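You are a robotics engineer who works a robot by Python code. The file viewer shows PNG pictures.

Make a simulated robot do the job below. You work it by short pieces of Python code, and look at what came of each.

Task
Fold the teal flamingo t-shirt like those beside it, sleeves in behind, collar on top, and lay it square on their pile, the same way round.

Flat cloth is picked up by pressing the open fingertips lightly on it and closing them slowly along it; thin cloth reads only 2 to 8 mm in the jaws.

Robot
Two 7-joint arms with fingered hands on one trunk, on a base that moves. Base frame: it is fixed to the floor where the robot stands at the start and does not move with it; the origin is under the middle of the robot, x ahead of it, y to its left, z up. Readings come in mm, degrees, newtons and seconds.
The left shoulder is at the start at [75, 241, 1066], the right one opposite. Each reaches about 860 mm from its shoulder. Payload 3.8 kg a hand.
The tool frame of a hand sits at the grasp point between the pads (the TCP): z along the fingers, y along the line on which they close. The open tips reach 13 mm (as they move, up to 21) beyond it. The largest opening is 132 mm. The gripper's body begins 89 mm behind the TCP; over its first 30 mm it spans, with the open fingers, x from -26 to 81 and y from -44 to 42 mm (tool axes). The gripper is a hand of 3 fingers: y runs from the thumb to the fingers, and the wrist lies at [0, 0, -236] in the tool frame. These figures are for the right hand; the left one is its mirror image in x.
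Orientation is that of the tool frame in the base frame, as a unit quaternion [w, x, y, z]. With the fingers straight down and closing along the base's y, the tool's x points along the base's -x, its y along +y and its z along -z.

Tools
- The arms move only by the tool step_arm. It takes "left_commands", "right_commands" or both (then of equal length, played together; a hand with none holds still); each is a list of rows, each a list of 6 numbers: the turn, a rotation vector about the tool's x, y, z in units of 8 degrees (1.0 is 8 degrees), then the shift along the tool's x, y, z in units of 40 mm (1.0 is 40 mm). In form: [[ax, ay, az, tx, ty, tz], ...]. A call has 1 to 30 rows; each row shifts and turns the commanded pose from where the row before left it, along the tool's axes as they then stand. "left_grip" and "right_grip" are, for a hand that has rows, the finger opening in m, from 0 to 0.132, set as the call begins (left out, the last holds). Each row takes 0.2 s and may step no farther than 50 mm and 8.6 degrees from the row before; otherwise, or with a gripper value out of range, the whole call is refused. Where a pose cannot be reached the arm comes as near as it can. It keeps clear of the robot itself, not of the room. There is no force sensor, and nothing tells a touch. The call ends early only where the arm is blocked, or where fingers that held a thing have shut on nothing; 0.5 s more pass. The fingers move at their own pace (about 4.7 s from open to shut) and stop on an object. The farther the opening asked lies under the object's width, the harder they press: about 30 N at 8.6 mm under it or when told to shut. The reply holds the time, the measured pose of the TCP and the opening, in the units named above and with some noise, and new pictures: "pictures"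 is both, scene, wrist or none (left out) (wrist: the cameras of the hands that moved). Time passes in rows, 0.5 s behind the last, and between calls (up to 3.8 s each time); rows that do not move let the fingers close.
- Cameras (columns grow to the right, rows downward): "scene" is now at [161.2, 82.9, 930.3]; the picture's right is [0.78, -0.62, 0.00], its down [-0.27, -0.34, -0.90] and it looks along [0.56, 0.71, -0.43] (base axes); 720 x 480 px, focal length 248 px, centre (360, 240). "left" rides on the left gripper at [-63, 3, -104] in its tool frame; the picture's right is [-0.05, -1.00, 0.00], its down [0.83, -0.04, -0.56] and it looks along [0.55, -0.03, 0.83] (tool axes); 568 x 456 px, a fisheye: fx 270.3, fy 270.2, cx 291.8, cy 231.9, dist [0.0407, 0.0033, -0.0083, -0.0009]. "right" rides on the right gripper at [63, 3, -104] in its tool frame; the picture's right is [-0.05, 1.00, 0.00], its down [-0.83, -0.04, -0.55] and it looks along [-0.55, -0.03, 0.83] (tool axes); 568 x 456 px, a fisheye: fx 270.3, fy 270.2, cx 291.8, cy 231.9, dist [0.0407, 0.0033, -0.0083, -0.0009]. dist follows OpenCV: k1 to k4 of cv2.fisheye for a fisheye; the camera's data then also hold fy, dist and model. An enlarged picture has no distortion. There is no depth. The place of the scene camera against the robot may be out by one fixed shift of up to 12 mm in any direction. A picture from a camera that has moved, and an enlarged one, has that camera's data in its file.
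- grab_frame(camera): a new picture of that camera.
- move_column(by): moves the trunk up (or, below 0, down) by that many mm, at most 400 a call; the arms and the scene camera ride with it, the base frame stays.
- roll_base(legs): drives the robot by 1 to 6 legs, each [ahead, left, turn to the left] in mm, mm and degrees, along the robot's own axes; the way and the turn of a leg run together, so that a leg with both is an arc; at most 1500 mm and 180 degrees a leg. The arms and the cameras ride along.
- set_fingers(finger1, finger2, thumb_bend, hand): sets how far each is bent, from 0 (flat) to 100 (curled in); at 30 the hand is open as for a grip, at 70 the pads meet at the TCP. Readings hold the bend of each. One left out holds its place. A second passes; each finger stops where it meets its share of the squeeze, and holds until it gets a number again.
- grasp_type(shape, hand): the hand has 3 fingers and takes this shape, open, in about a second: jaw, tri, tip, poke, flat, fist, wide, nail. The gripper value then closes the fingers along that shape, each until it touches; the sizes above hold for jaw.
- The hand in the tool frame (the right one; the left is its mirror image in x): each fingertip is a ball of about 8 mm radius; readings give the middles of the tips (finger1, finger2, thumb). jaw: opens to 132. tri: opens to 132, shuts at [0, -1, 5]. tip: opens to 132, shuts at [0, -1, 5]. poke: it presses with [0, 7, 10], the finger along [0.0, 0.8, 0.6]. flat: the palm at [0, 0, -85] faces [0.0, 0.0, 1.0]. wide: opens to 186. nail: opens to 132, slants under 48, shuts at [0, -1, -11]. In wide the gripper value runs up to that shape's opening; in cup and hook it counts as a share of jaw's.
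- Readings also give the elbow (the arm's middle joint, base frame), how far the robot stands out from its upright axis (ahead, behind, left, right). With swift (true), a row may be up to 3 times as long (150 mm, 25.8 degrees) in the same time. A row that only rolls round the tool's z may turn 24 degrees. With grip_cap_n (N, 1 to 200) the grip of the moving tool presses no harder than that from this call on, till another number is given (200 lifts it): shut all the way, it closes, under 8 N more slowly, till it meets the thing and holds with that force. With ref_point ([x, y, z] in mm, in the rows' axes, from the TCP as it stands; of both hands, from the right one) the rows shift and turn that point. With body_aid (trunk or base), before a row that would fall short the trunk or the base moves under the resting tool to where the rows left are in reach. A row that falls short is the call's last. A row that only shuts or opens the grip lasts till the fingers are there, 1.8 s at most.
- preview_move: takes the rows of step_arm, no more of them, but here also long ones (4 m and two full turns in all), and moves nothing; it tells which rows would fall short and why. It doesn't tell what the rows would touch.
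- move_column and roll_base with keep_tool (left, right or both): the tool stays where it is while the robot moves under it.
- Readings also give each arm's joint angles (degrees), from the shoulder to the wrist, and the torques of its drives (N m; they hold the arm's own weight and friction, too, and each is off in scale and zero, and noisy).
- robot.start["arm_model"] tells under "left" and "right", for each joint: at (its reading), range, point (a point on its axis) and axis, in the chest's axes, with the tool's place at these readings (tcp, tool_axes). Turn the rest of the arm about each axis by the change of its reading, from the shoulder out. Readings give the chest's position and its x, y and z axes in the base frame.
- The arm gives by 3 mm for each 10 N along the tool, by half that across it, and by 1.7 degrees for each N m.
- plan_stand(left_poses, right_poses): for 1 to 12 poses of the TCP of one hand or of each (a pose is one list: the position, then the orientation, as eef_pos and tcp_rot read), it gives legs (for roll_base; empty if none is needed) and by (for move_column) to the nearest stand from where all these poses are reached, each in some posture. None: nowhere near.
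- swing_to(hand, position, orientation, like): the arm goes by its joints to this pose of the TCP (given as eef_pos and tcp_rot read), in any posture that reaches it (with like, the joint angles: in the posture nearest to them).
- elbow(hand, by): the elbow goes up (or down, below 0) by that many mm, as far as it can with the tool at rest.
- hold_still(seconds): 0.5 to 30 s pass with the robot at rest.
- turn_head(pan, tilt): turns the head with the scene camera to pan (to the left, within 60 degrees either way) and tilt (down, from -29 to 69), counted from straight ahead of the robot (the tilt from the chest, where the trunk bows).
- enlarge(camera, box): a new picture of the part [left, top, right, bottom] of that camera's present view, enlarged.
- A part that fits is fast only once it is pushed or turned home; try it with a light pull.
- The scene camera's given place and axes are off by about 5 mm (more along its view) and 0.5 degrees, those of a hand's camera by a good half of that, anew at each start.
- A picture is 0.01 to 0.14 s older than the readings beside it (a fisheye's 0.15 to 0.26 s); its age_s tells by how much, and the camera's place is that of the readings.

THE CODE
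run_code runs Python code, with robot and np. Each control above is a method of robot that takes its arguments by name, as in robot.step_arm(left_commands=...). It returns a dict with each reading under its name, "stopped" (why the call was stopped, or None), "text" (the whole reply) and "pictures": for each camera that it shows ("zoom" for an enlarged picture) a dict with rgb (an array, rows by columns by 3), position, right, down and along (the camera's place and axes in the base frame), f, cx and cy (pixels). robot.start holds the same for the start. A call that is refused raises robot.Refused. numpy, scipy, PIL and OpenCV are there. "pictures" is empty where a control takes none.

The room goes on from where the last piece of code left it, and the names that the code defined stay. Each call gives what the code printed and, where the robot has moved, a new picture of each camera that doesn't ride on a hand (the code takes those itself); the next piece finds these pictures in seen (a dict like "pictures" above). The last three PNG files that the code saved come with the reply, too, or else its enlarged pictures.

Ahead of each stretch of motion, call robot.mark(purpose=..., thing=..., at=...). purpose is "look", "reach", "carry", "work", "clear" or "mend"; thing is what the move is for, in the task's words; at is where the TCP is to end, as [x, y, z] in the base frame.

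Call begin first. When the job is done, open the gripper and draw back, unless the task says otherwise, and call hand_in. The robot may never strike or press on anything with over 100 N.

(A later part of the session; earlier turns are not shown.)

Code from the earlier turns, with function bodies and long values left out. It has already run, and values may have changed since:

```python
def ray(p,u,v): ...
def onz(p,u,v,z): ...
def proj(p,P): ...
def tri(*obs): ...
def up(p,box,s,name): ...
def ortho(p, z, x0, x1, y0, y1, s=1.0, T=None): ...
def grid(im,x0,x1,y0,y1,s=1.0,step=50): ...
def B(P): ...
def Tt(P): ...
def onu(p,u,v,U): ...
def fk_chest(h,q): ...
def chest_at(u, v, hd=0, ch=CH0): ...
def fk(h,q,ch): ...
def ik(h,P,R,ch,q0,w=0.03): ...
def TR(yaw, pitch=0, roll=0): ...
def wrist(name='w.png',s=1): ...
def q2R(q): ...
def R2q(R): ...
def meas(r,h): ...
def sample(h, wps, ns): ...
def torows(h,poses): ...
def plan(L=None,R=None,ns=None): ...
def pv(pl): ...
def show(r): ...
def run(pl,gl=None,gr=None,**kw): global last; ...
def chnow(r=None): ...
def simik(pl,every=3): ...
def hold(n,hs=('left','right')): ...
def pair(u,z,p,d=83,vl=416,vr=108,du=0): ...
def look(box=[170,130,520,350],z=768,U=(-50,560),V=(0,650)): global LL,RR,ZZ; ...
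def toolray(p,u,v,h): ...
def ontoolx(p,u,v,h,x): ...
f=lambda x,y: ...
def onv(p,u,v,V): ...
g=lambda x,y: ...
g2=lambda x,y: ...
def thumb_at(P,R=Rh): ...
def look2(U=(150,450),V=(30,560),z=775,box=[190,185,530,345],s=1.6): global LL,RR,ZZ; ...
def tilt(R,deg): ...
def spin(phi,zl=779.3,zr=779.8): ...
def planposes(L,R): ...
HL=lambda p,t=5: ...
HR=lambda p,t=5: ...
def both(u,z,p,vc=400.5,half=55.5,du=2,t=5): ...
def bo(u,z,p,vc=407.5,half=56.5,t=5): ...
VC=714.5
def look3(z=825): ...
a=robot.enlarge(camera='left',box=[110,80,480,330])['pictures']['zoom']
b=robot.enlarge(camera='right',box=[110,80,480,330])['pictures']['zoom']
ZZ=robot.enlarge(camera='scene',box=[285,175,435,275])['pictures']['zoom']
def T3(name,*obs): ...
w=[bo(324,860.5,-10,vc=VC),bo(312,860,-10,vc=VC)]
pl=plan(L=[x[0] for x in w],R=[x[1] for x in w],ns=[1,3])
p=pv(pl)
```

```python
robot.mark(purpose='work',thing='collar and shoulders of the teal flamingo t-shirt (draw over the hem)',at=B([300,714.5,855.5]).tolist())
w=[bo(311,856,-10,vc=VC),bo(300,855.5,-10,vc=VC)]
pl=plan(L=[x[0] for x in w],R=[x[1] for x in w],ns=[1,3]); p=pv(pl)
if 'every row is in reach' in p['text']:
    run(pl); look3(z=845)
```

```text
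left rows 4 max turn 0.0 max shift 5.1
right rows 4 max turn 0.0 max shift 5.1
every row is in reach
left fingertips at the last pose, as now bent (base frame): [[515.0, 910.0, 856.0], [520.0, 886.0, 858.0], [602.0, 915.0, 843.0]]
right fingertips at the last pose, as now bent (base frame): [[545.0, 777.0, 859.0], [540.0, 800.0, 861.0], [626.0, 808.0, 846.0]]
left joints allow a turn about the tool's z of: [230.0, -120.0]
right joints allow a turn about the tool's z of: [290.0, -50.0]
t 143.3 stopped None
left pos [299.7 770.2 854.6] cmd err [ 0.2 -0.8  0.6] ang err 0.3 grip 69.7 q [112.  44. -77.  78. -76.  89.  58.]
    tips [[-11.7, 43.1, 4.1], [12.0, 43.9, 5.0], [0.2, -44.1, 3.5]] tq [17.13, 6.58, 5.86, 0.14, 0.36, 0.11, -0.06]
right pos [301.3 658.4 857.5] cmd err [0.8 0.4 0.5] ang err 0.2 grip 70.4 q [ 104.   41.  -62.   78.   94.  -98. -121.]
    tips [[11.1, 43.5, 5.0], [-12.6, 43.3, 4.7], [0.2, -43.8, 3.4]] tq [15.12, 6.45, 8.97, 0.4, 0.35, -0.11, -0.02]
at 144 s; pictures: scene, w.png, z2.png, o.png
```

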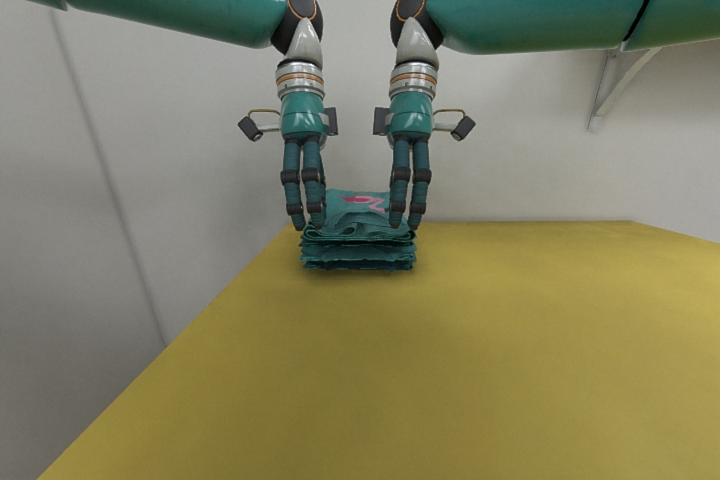

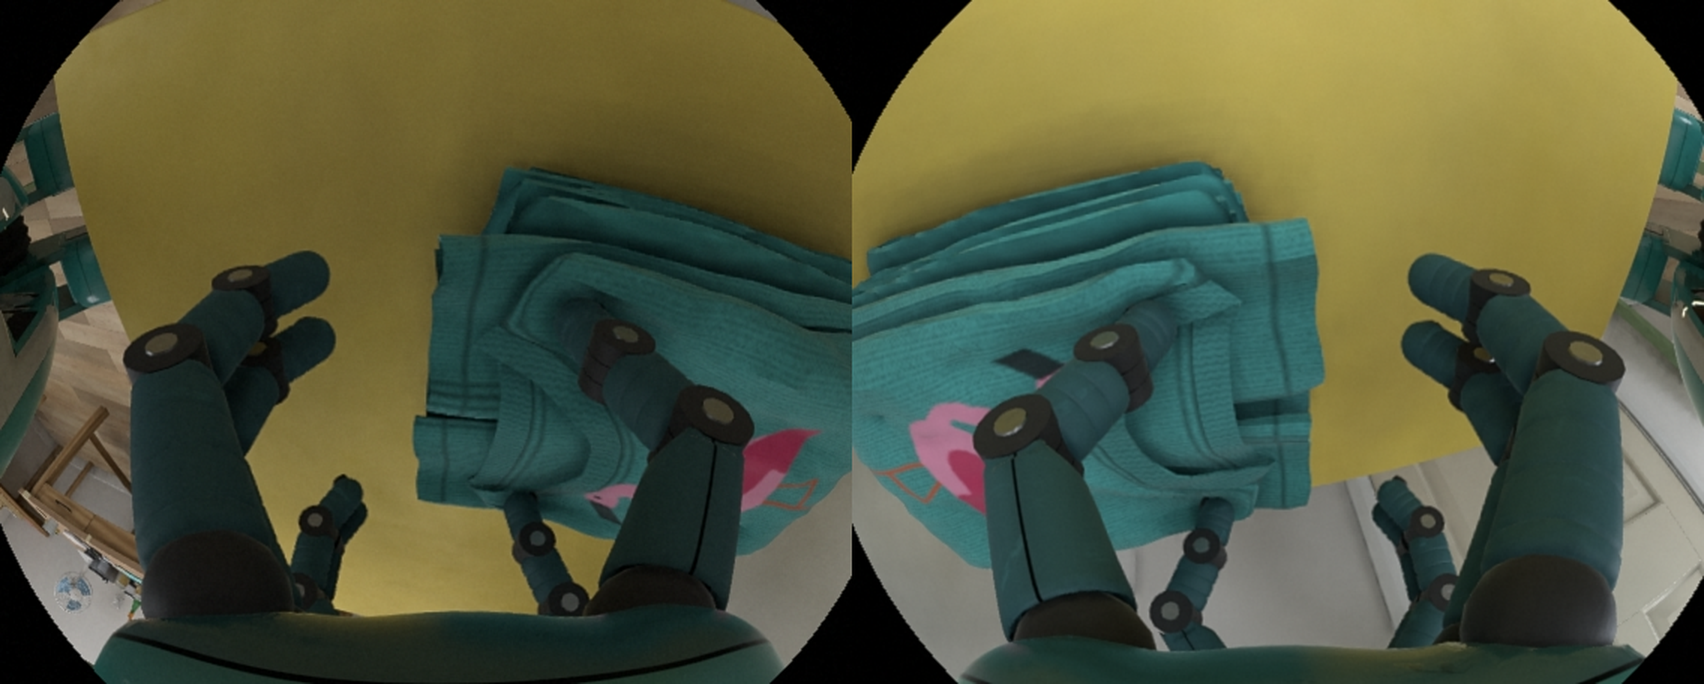

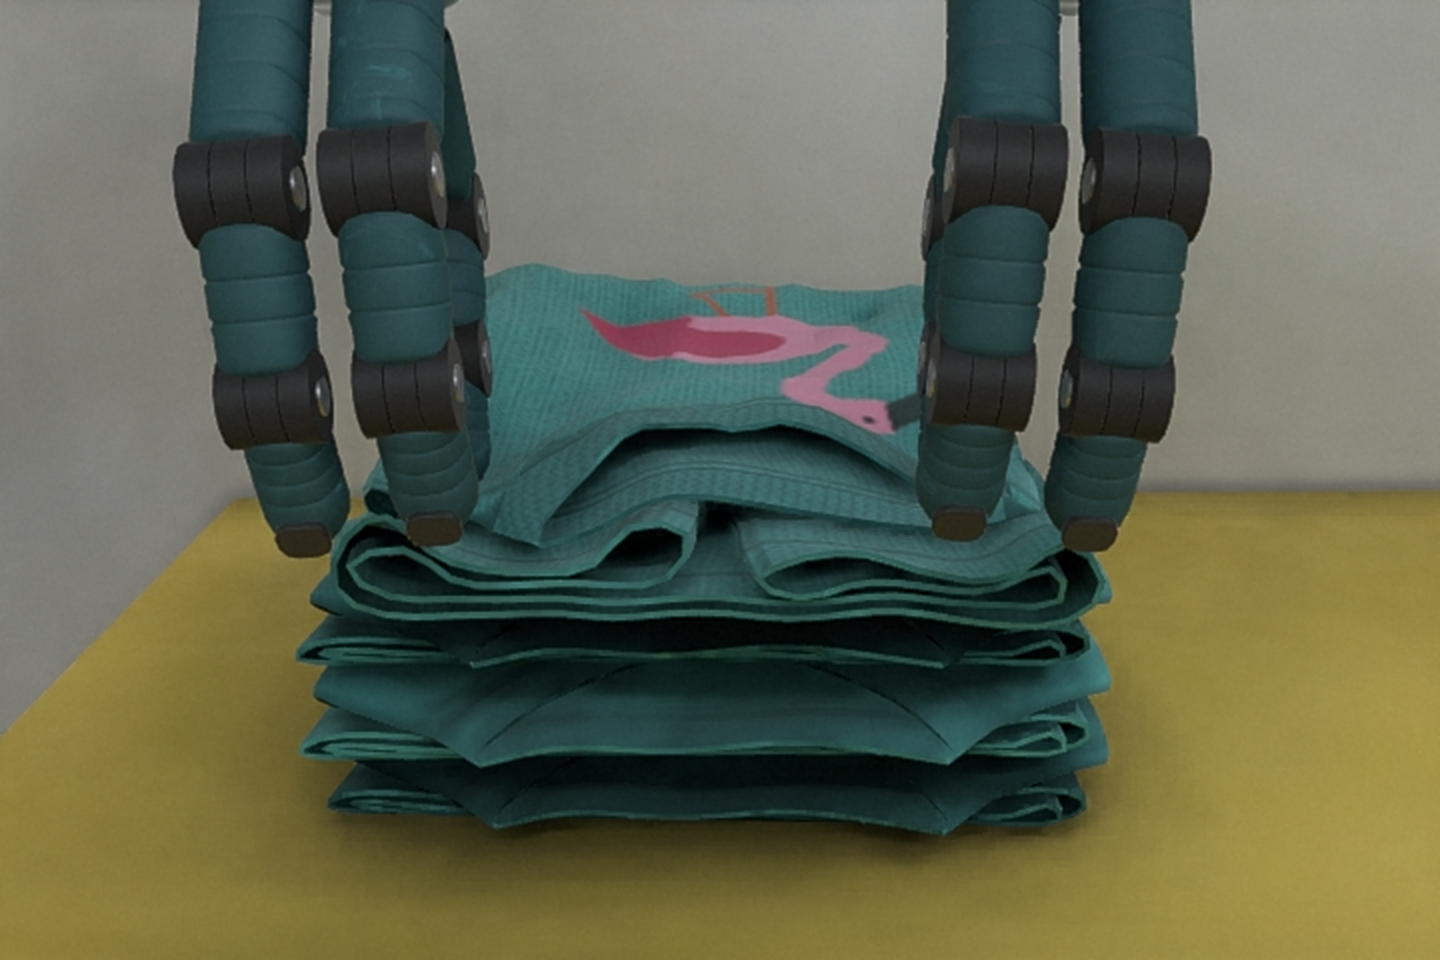

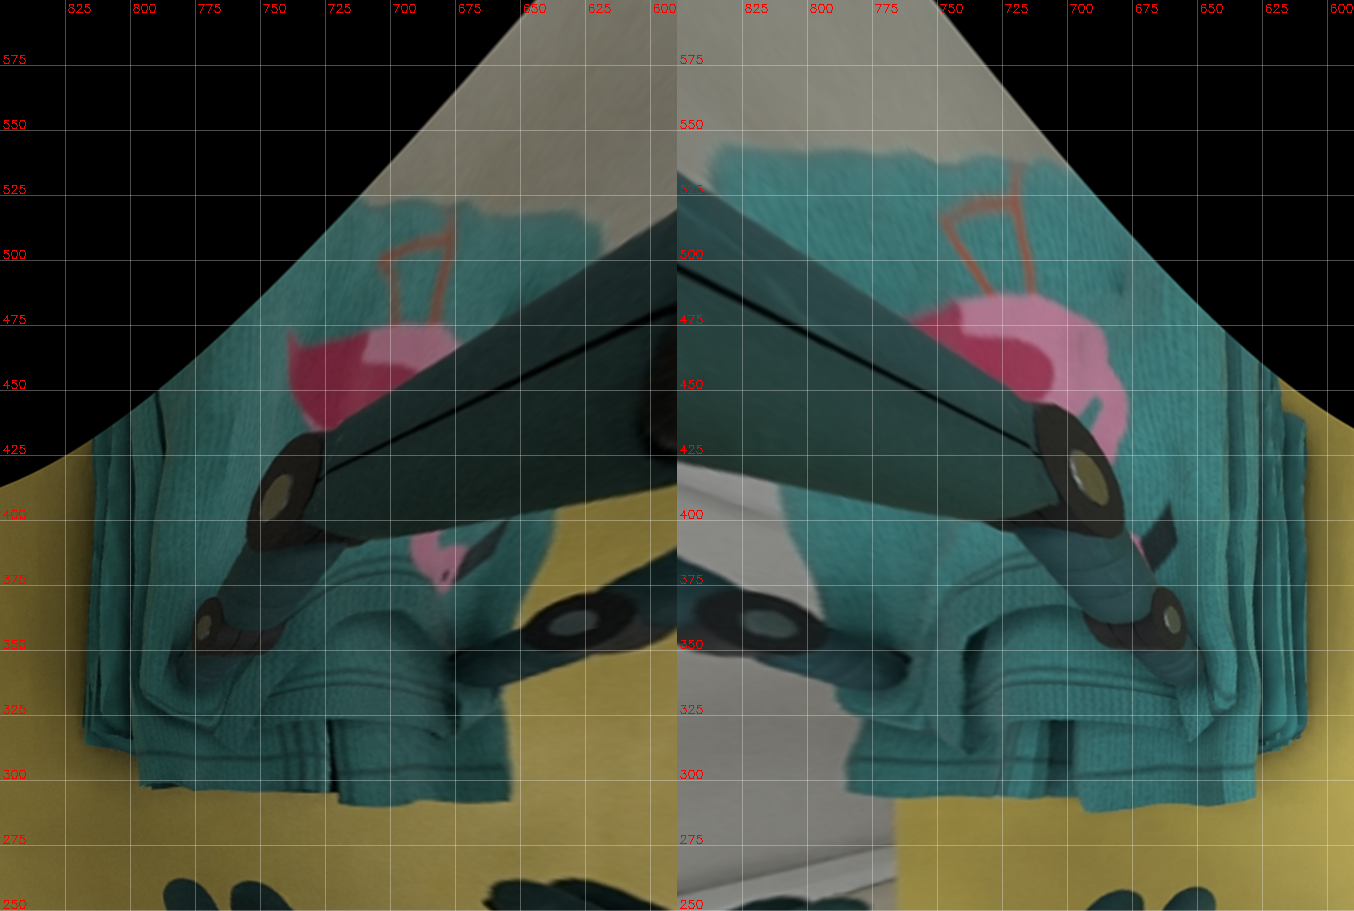

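```python
robot.mark(purpose='clear',thing='teal flamingo t-shirt on the pile',at=B([285,714.5,925]).tolist())
w=[bo(299,880,-9,vc=VC),bo(285,925,-4,vc=VC,half=66)]
pl=plan(L=[x[0] for x in w],R=[x[1] for x in w],ns=[2,3]); p=pv(pl)
if 'every row is in reach' in p['text']:
    run(pl,gl=100,gr=100); look3(z=848)
```

```text
left rows 5 max turn 1.7 max shift 18.0
right rows 5 max turn 1.7 max shift 18.0
every row is in reach
left fingertips at the last pose, as now bent (base frame): [[499.0, 916.0, 921.0], [504.0, 892.0, 923.0], [586.0, 921.0, 917.0]]
right fingertips at the last pose, as now bent (base frame): [[532.0, 765.0, 924.0], [527.0, 788.0, 926.0], [614.0, 795.0, 920.0]]
left joints allow a turn about the tool's z of: [230.0, -110.0]
right joints allow a turn about the tool's z of: [290.0, -50.0]
t 145.8 stopped None
left pos [284.8 779.8 923.4] cmd err [ 0.3 -0.7 -0.1] ang err 0.2 grip 97.2 q [119.  51. -75.  89. -75.  90.  65.]
    tips [[-12.5, 59.2, 5.3], [12.8, 57.9, 4.6], [0.5, -58.9, 4.1]] tq [17.01, 6.64, 6.58, -0.43, 0.33, 0.22, -0.14]
right pos [285.7 649.5 926.8] cmd err [0.2 1.  0.3] ang err 0.1 grip 100.3 q [ 109.   47.  -59.   89.   96. -100. -114.]
    tips [[11.7, 57.3, 5.1], [-11.7, 58.4, 5.5], [0.3, -58.9, 4.2]] tq [14.14, 6.98, 9.44, 0.2, -0.03, 0.15, 0.02]
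at 146 s; pictures: scene, w.png, z2.png, o.png
```

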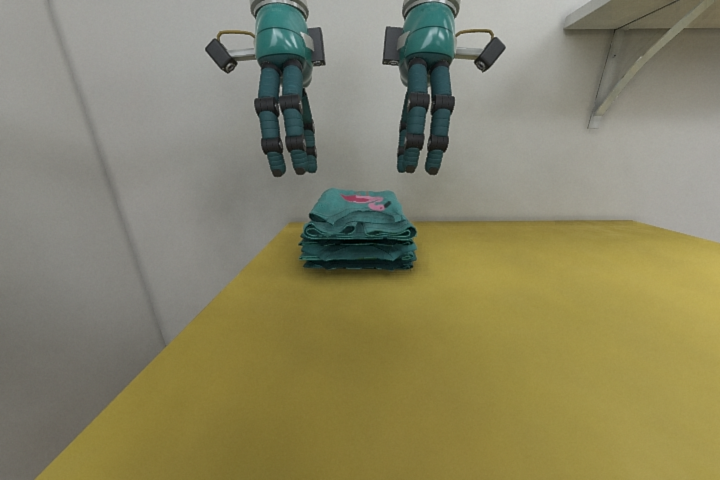

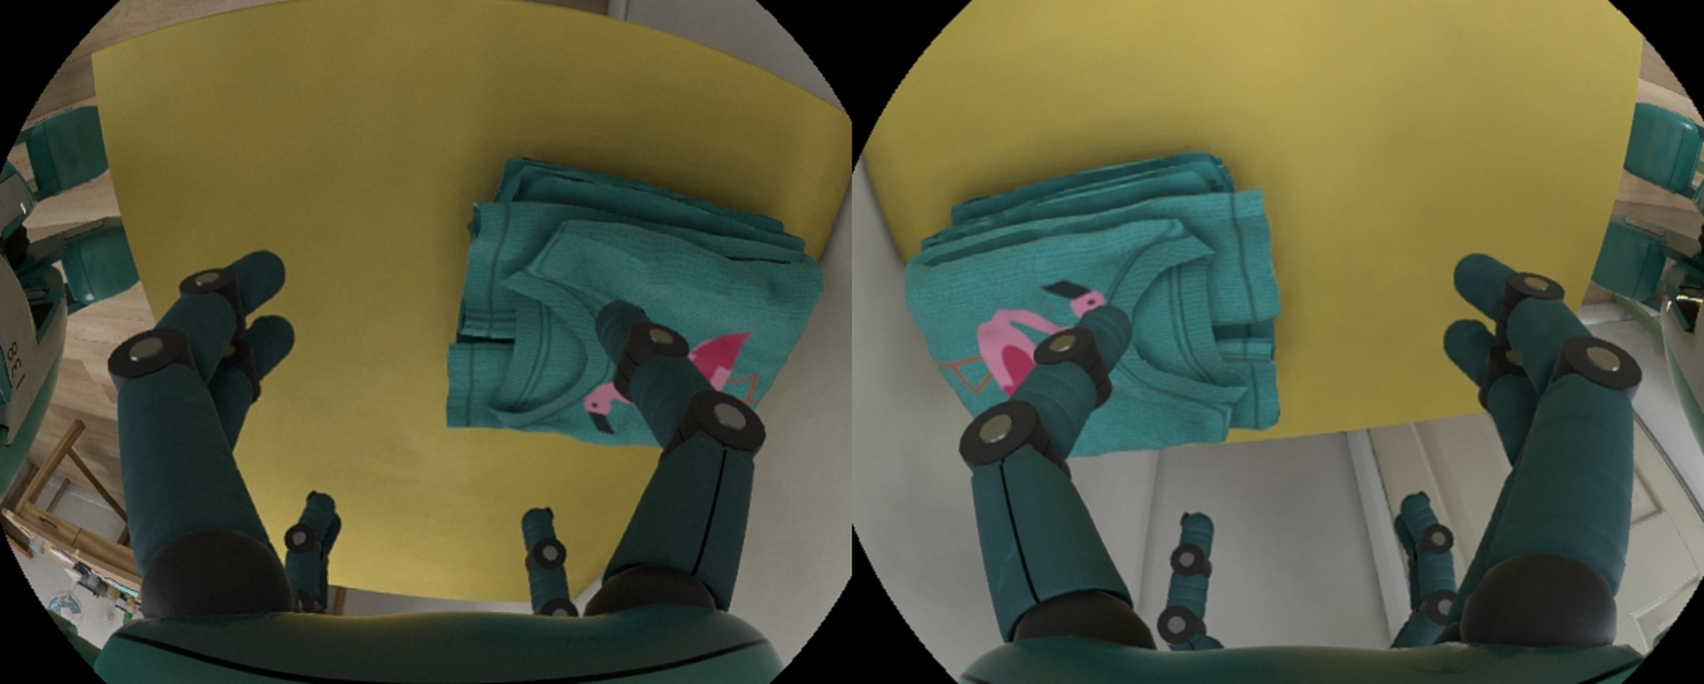

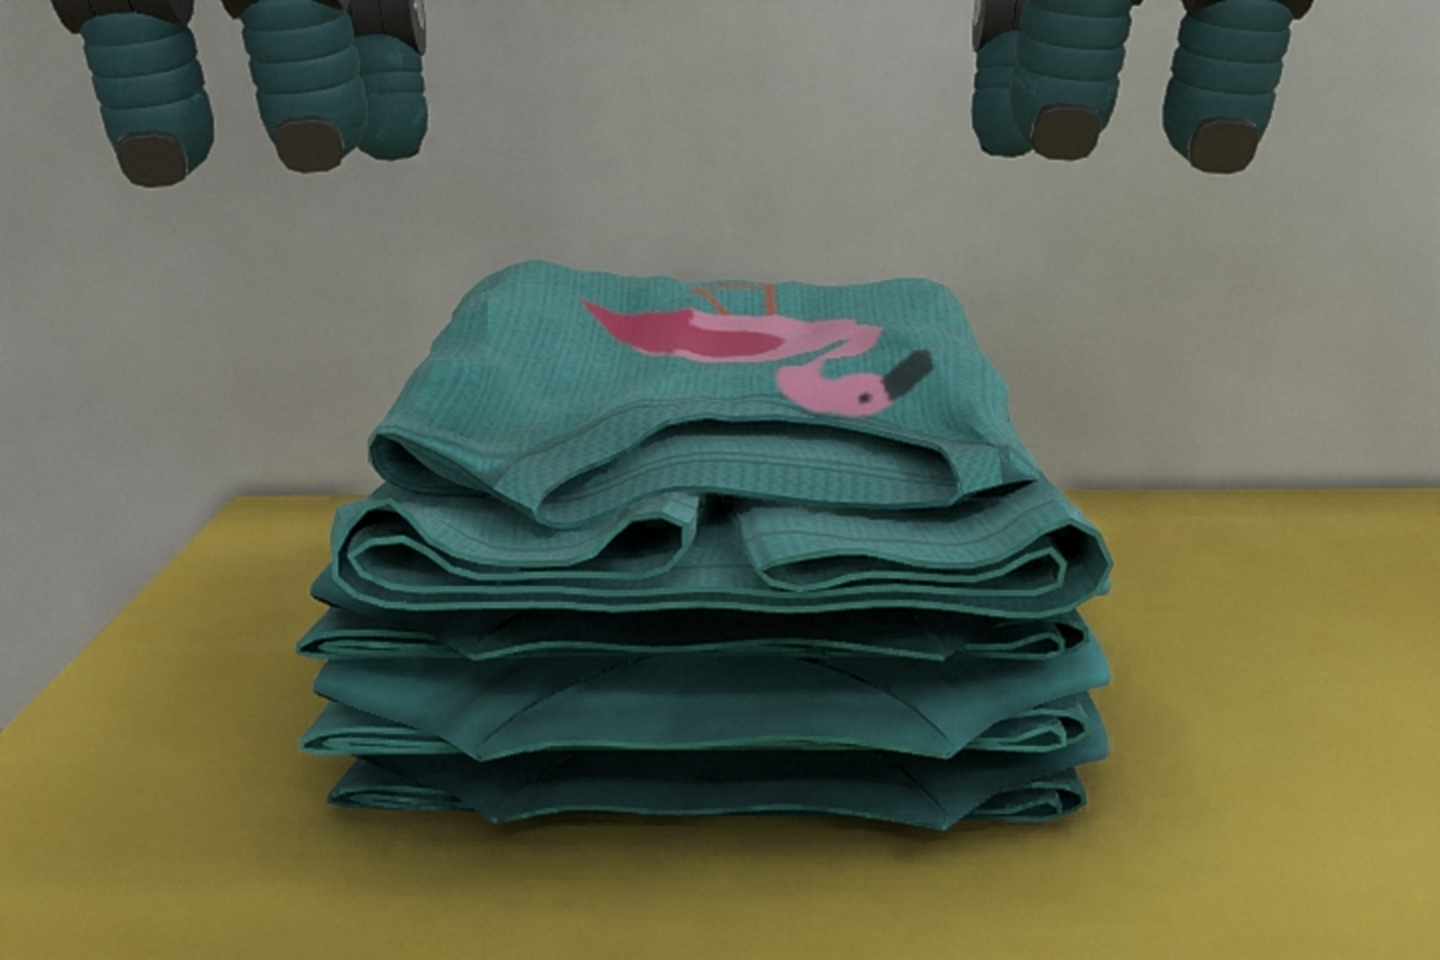

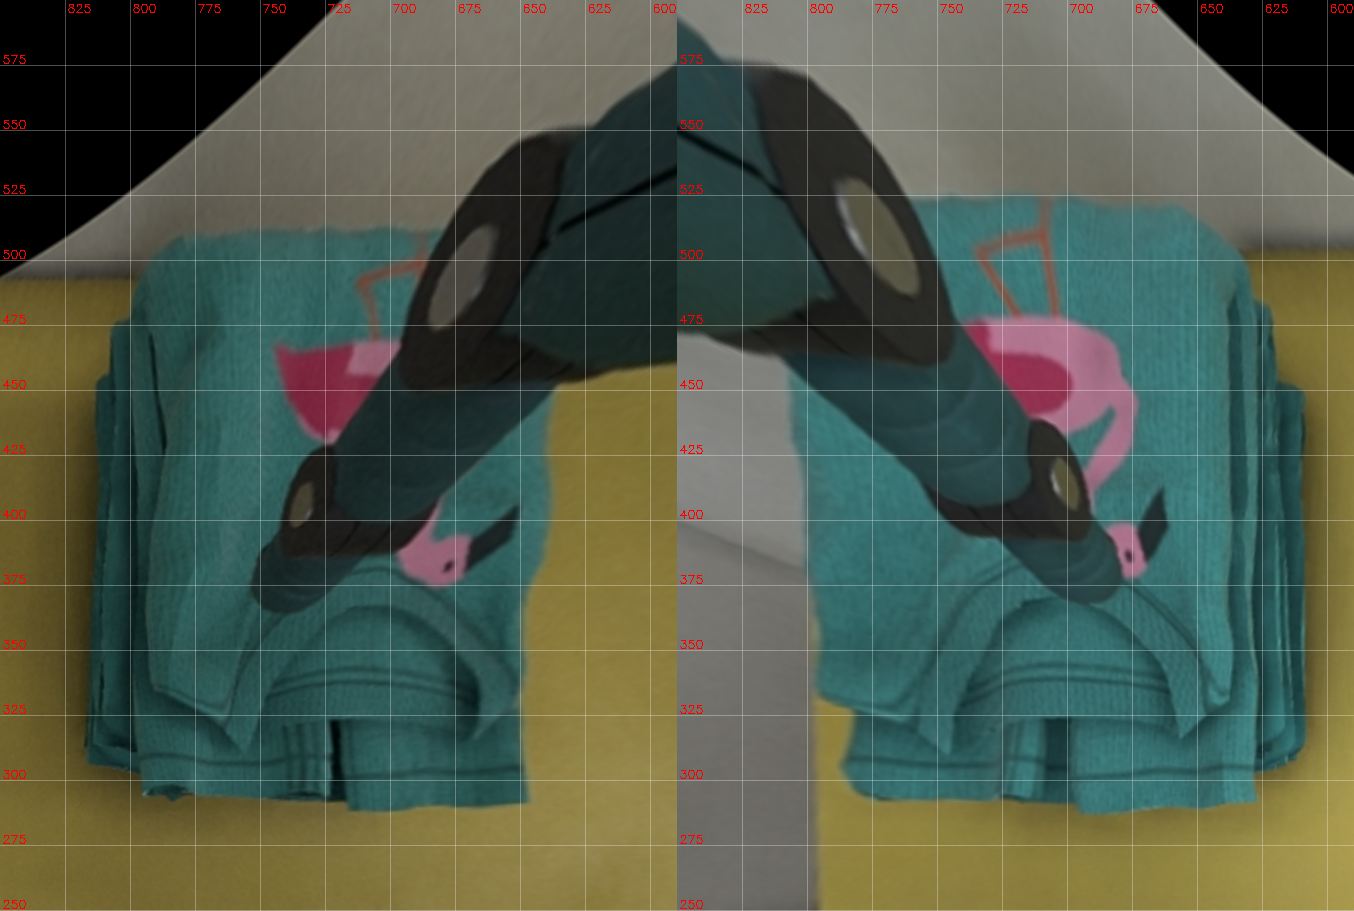

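```python
robot.mark(purpose='clear',thing='teal flamingo t-shirt on the pile',at=B([160,714.5,965]).tolist())
w=[bo(160,965,4,vc=VC,half=135)]
pl=plan(L=[x[0] for x in w],R=[x[1] for x in w],ns=[5]); p=pv(pl)
if 'every row is in reach' in p['text']:
    run(pl); look3(z=848)
```

```text
left rows 5 max turn 1.6 max shift 29.7
right rows 5 max turn 1.6 max shift 29.7
every row is in reach
left fingertips at the last pose, as now bent (base frame): [[348.0, 954.0, 954.0], [353.0, 930.0, 956.0], [465.0, 967.0, 964.0]]
right fingertips at the last pose, as now bent (base frame): [[410.0, 668.0, 956.0], [405.0, 692.0, 958.0], [522.0, 704.0, 967.0]]
left joints allow a turn about the tool's z of: [260.0, -90.0]
right joints allow a turn about the tool's z of: [270.0, -80.0]
t 147.4 stopped None
left pos [160.4 849.7 963.4] cmd err [ 0.9  0.2 -0.1] ang err 0.1 grip 97.2 q [120.  74. -68. 128. -73.  87.  82.]
    tips [[-12.5, 59.2, 5.3], [12.8, 57.9, 4.6], [0.5, -58.9, 4.1]] tq [11.98, 3.77, 5.18, -1.84, 0.2, 0.15, -0.16]
right pos [161.6 579.4 965.6] cmd err [ 1.1 -0.1 -0.9] ang err 0.1 grip 100.3 q [106.  69. -50. 127. 104. -98. -95.]
    tips [[11.7, 57.3, 5.1], [-11.7, 58.4, 5.5], [0.3, -58.9, 4.2]] tq [11.18, 4.79, 8.29, -2.1, 0.09, -0.06, 0.02]
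at 147 s; pictures: scene, w.png, z2.png, o.png
```

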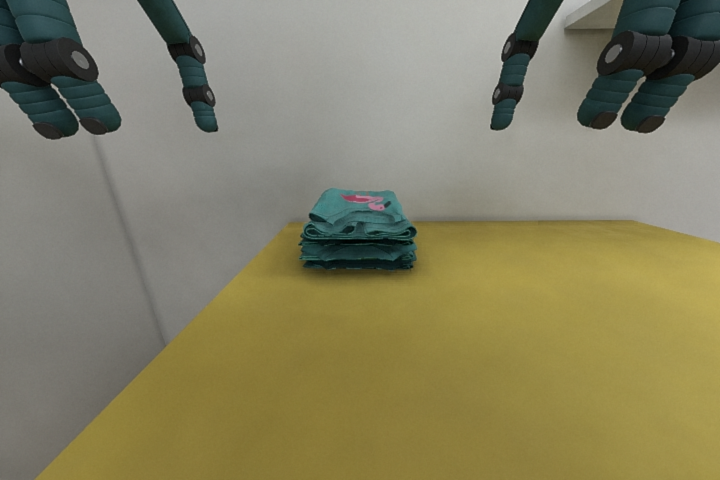

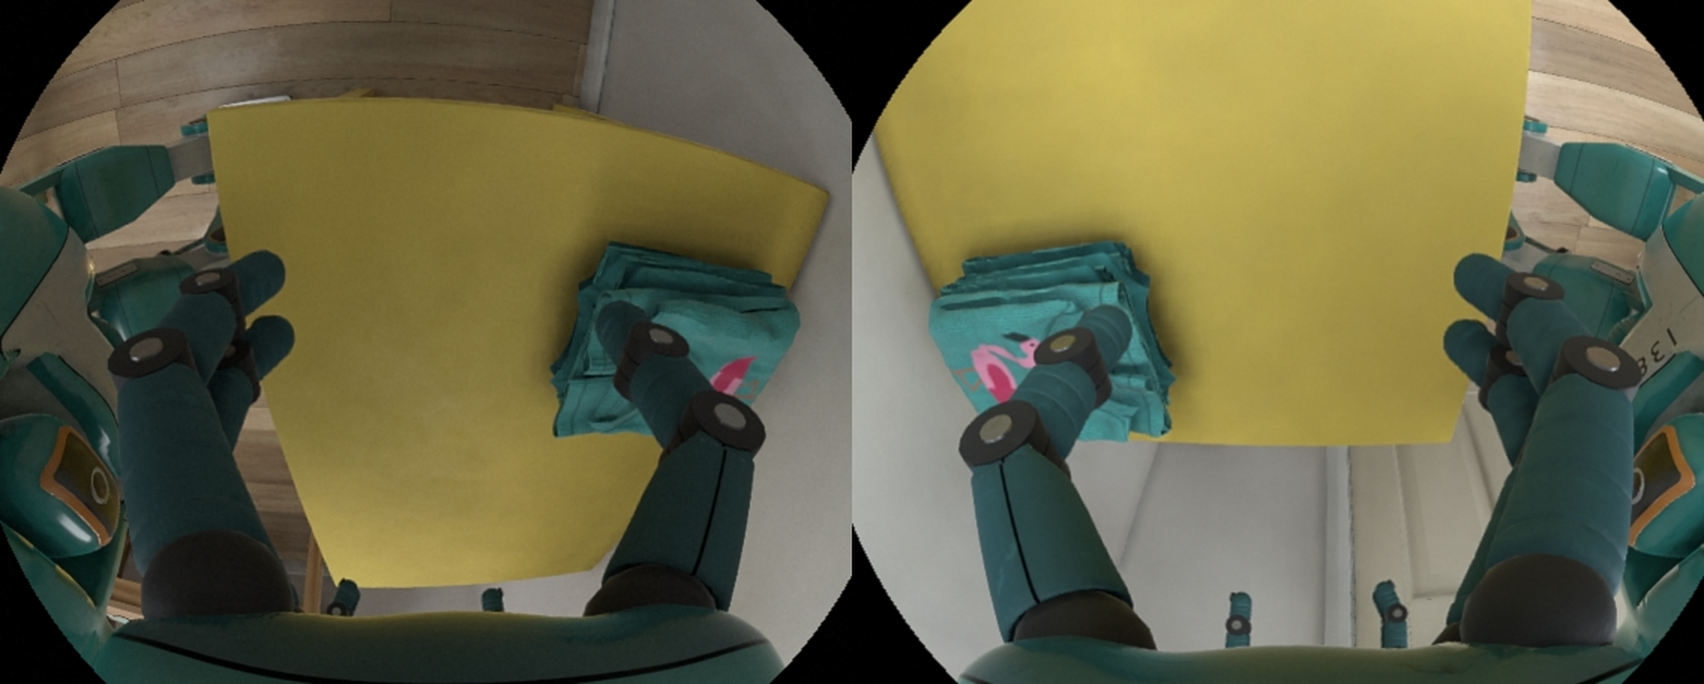

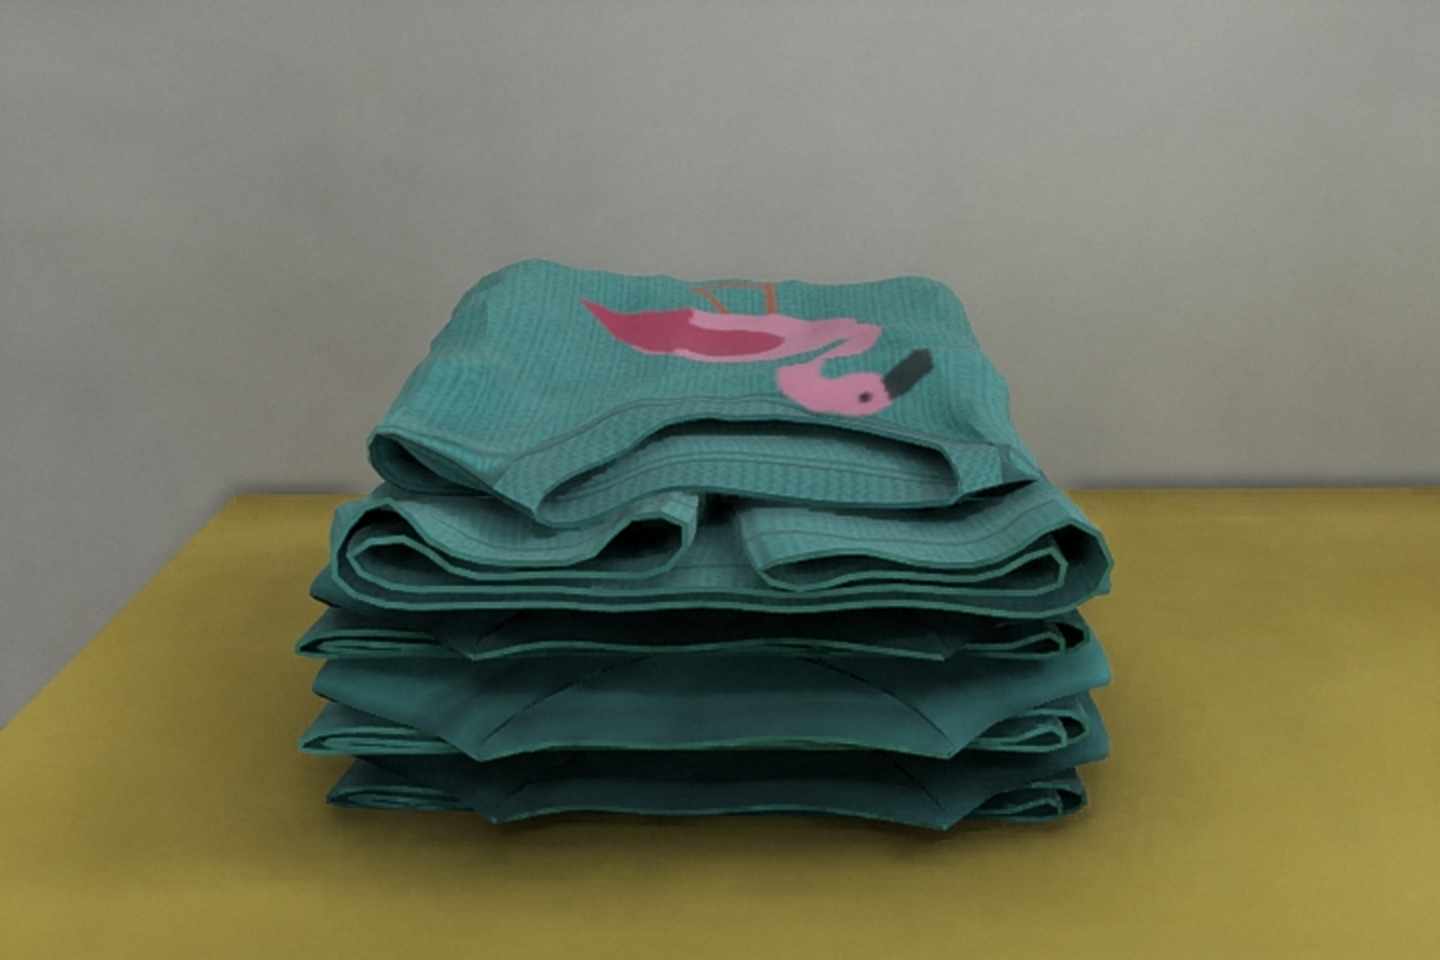

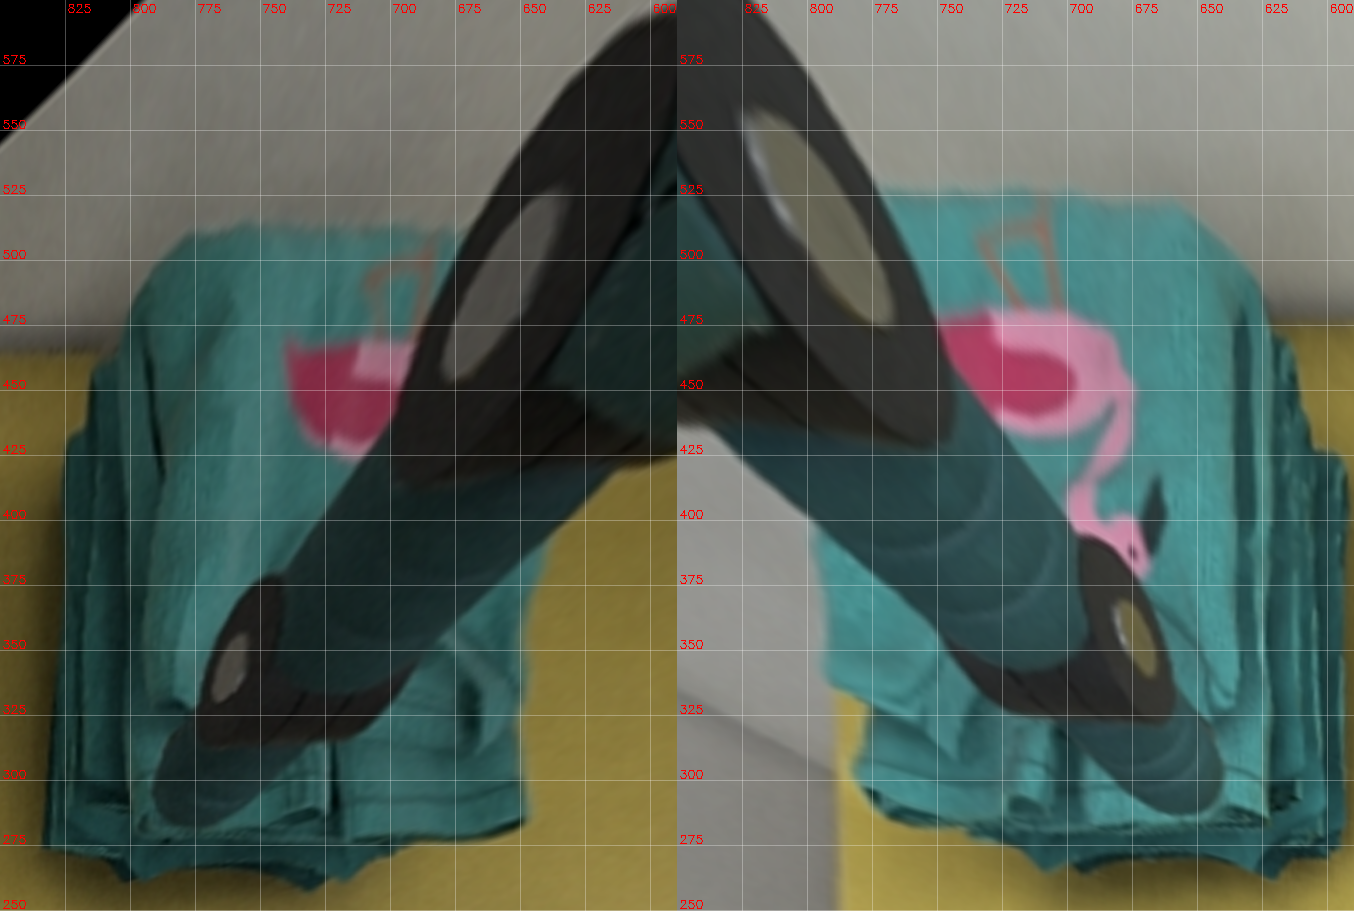

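Request:
hand_in()

```text
Handed in.
```

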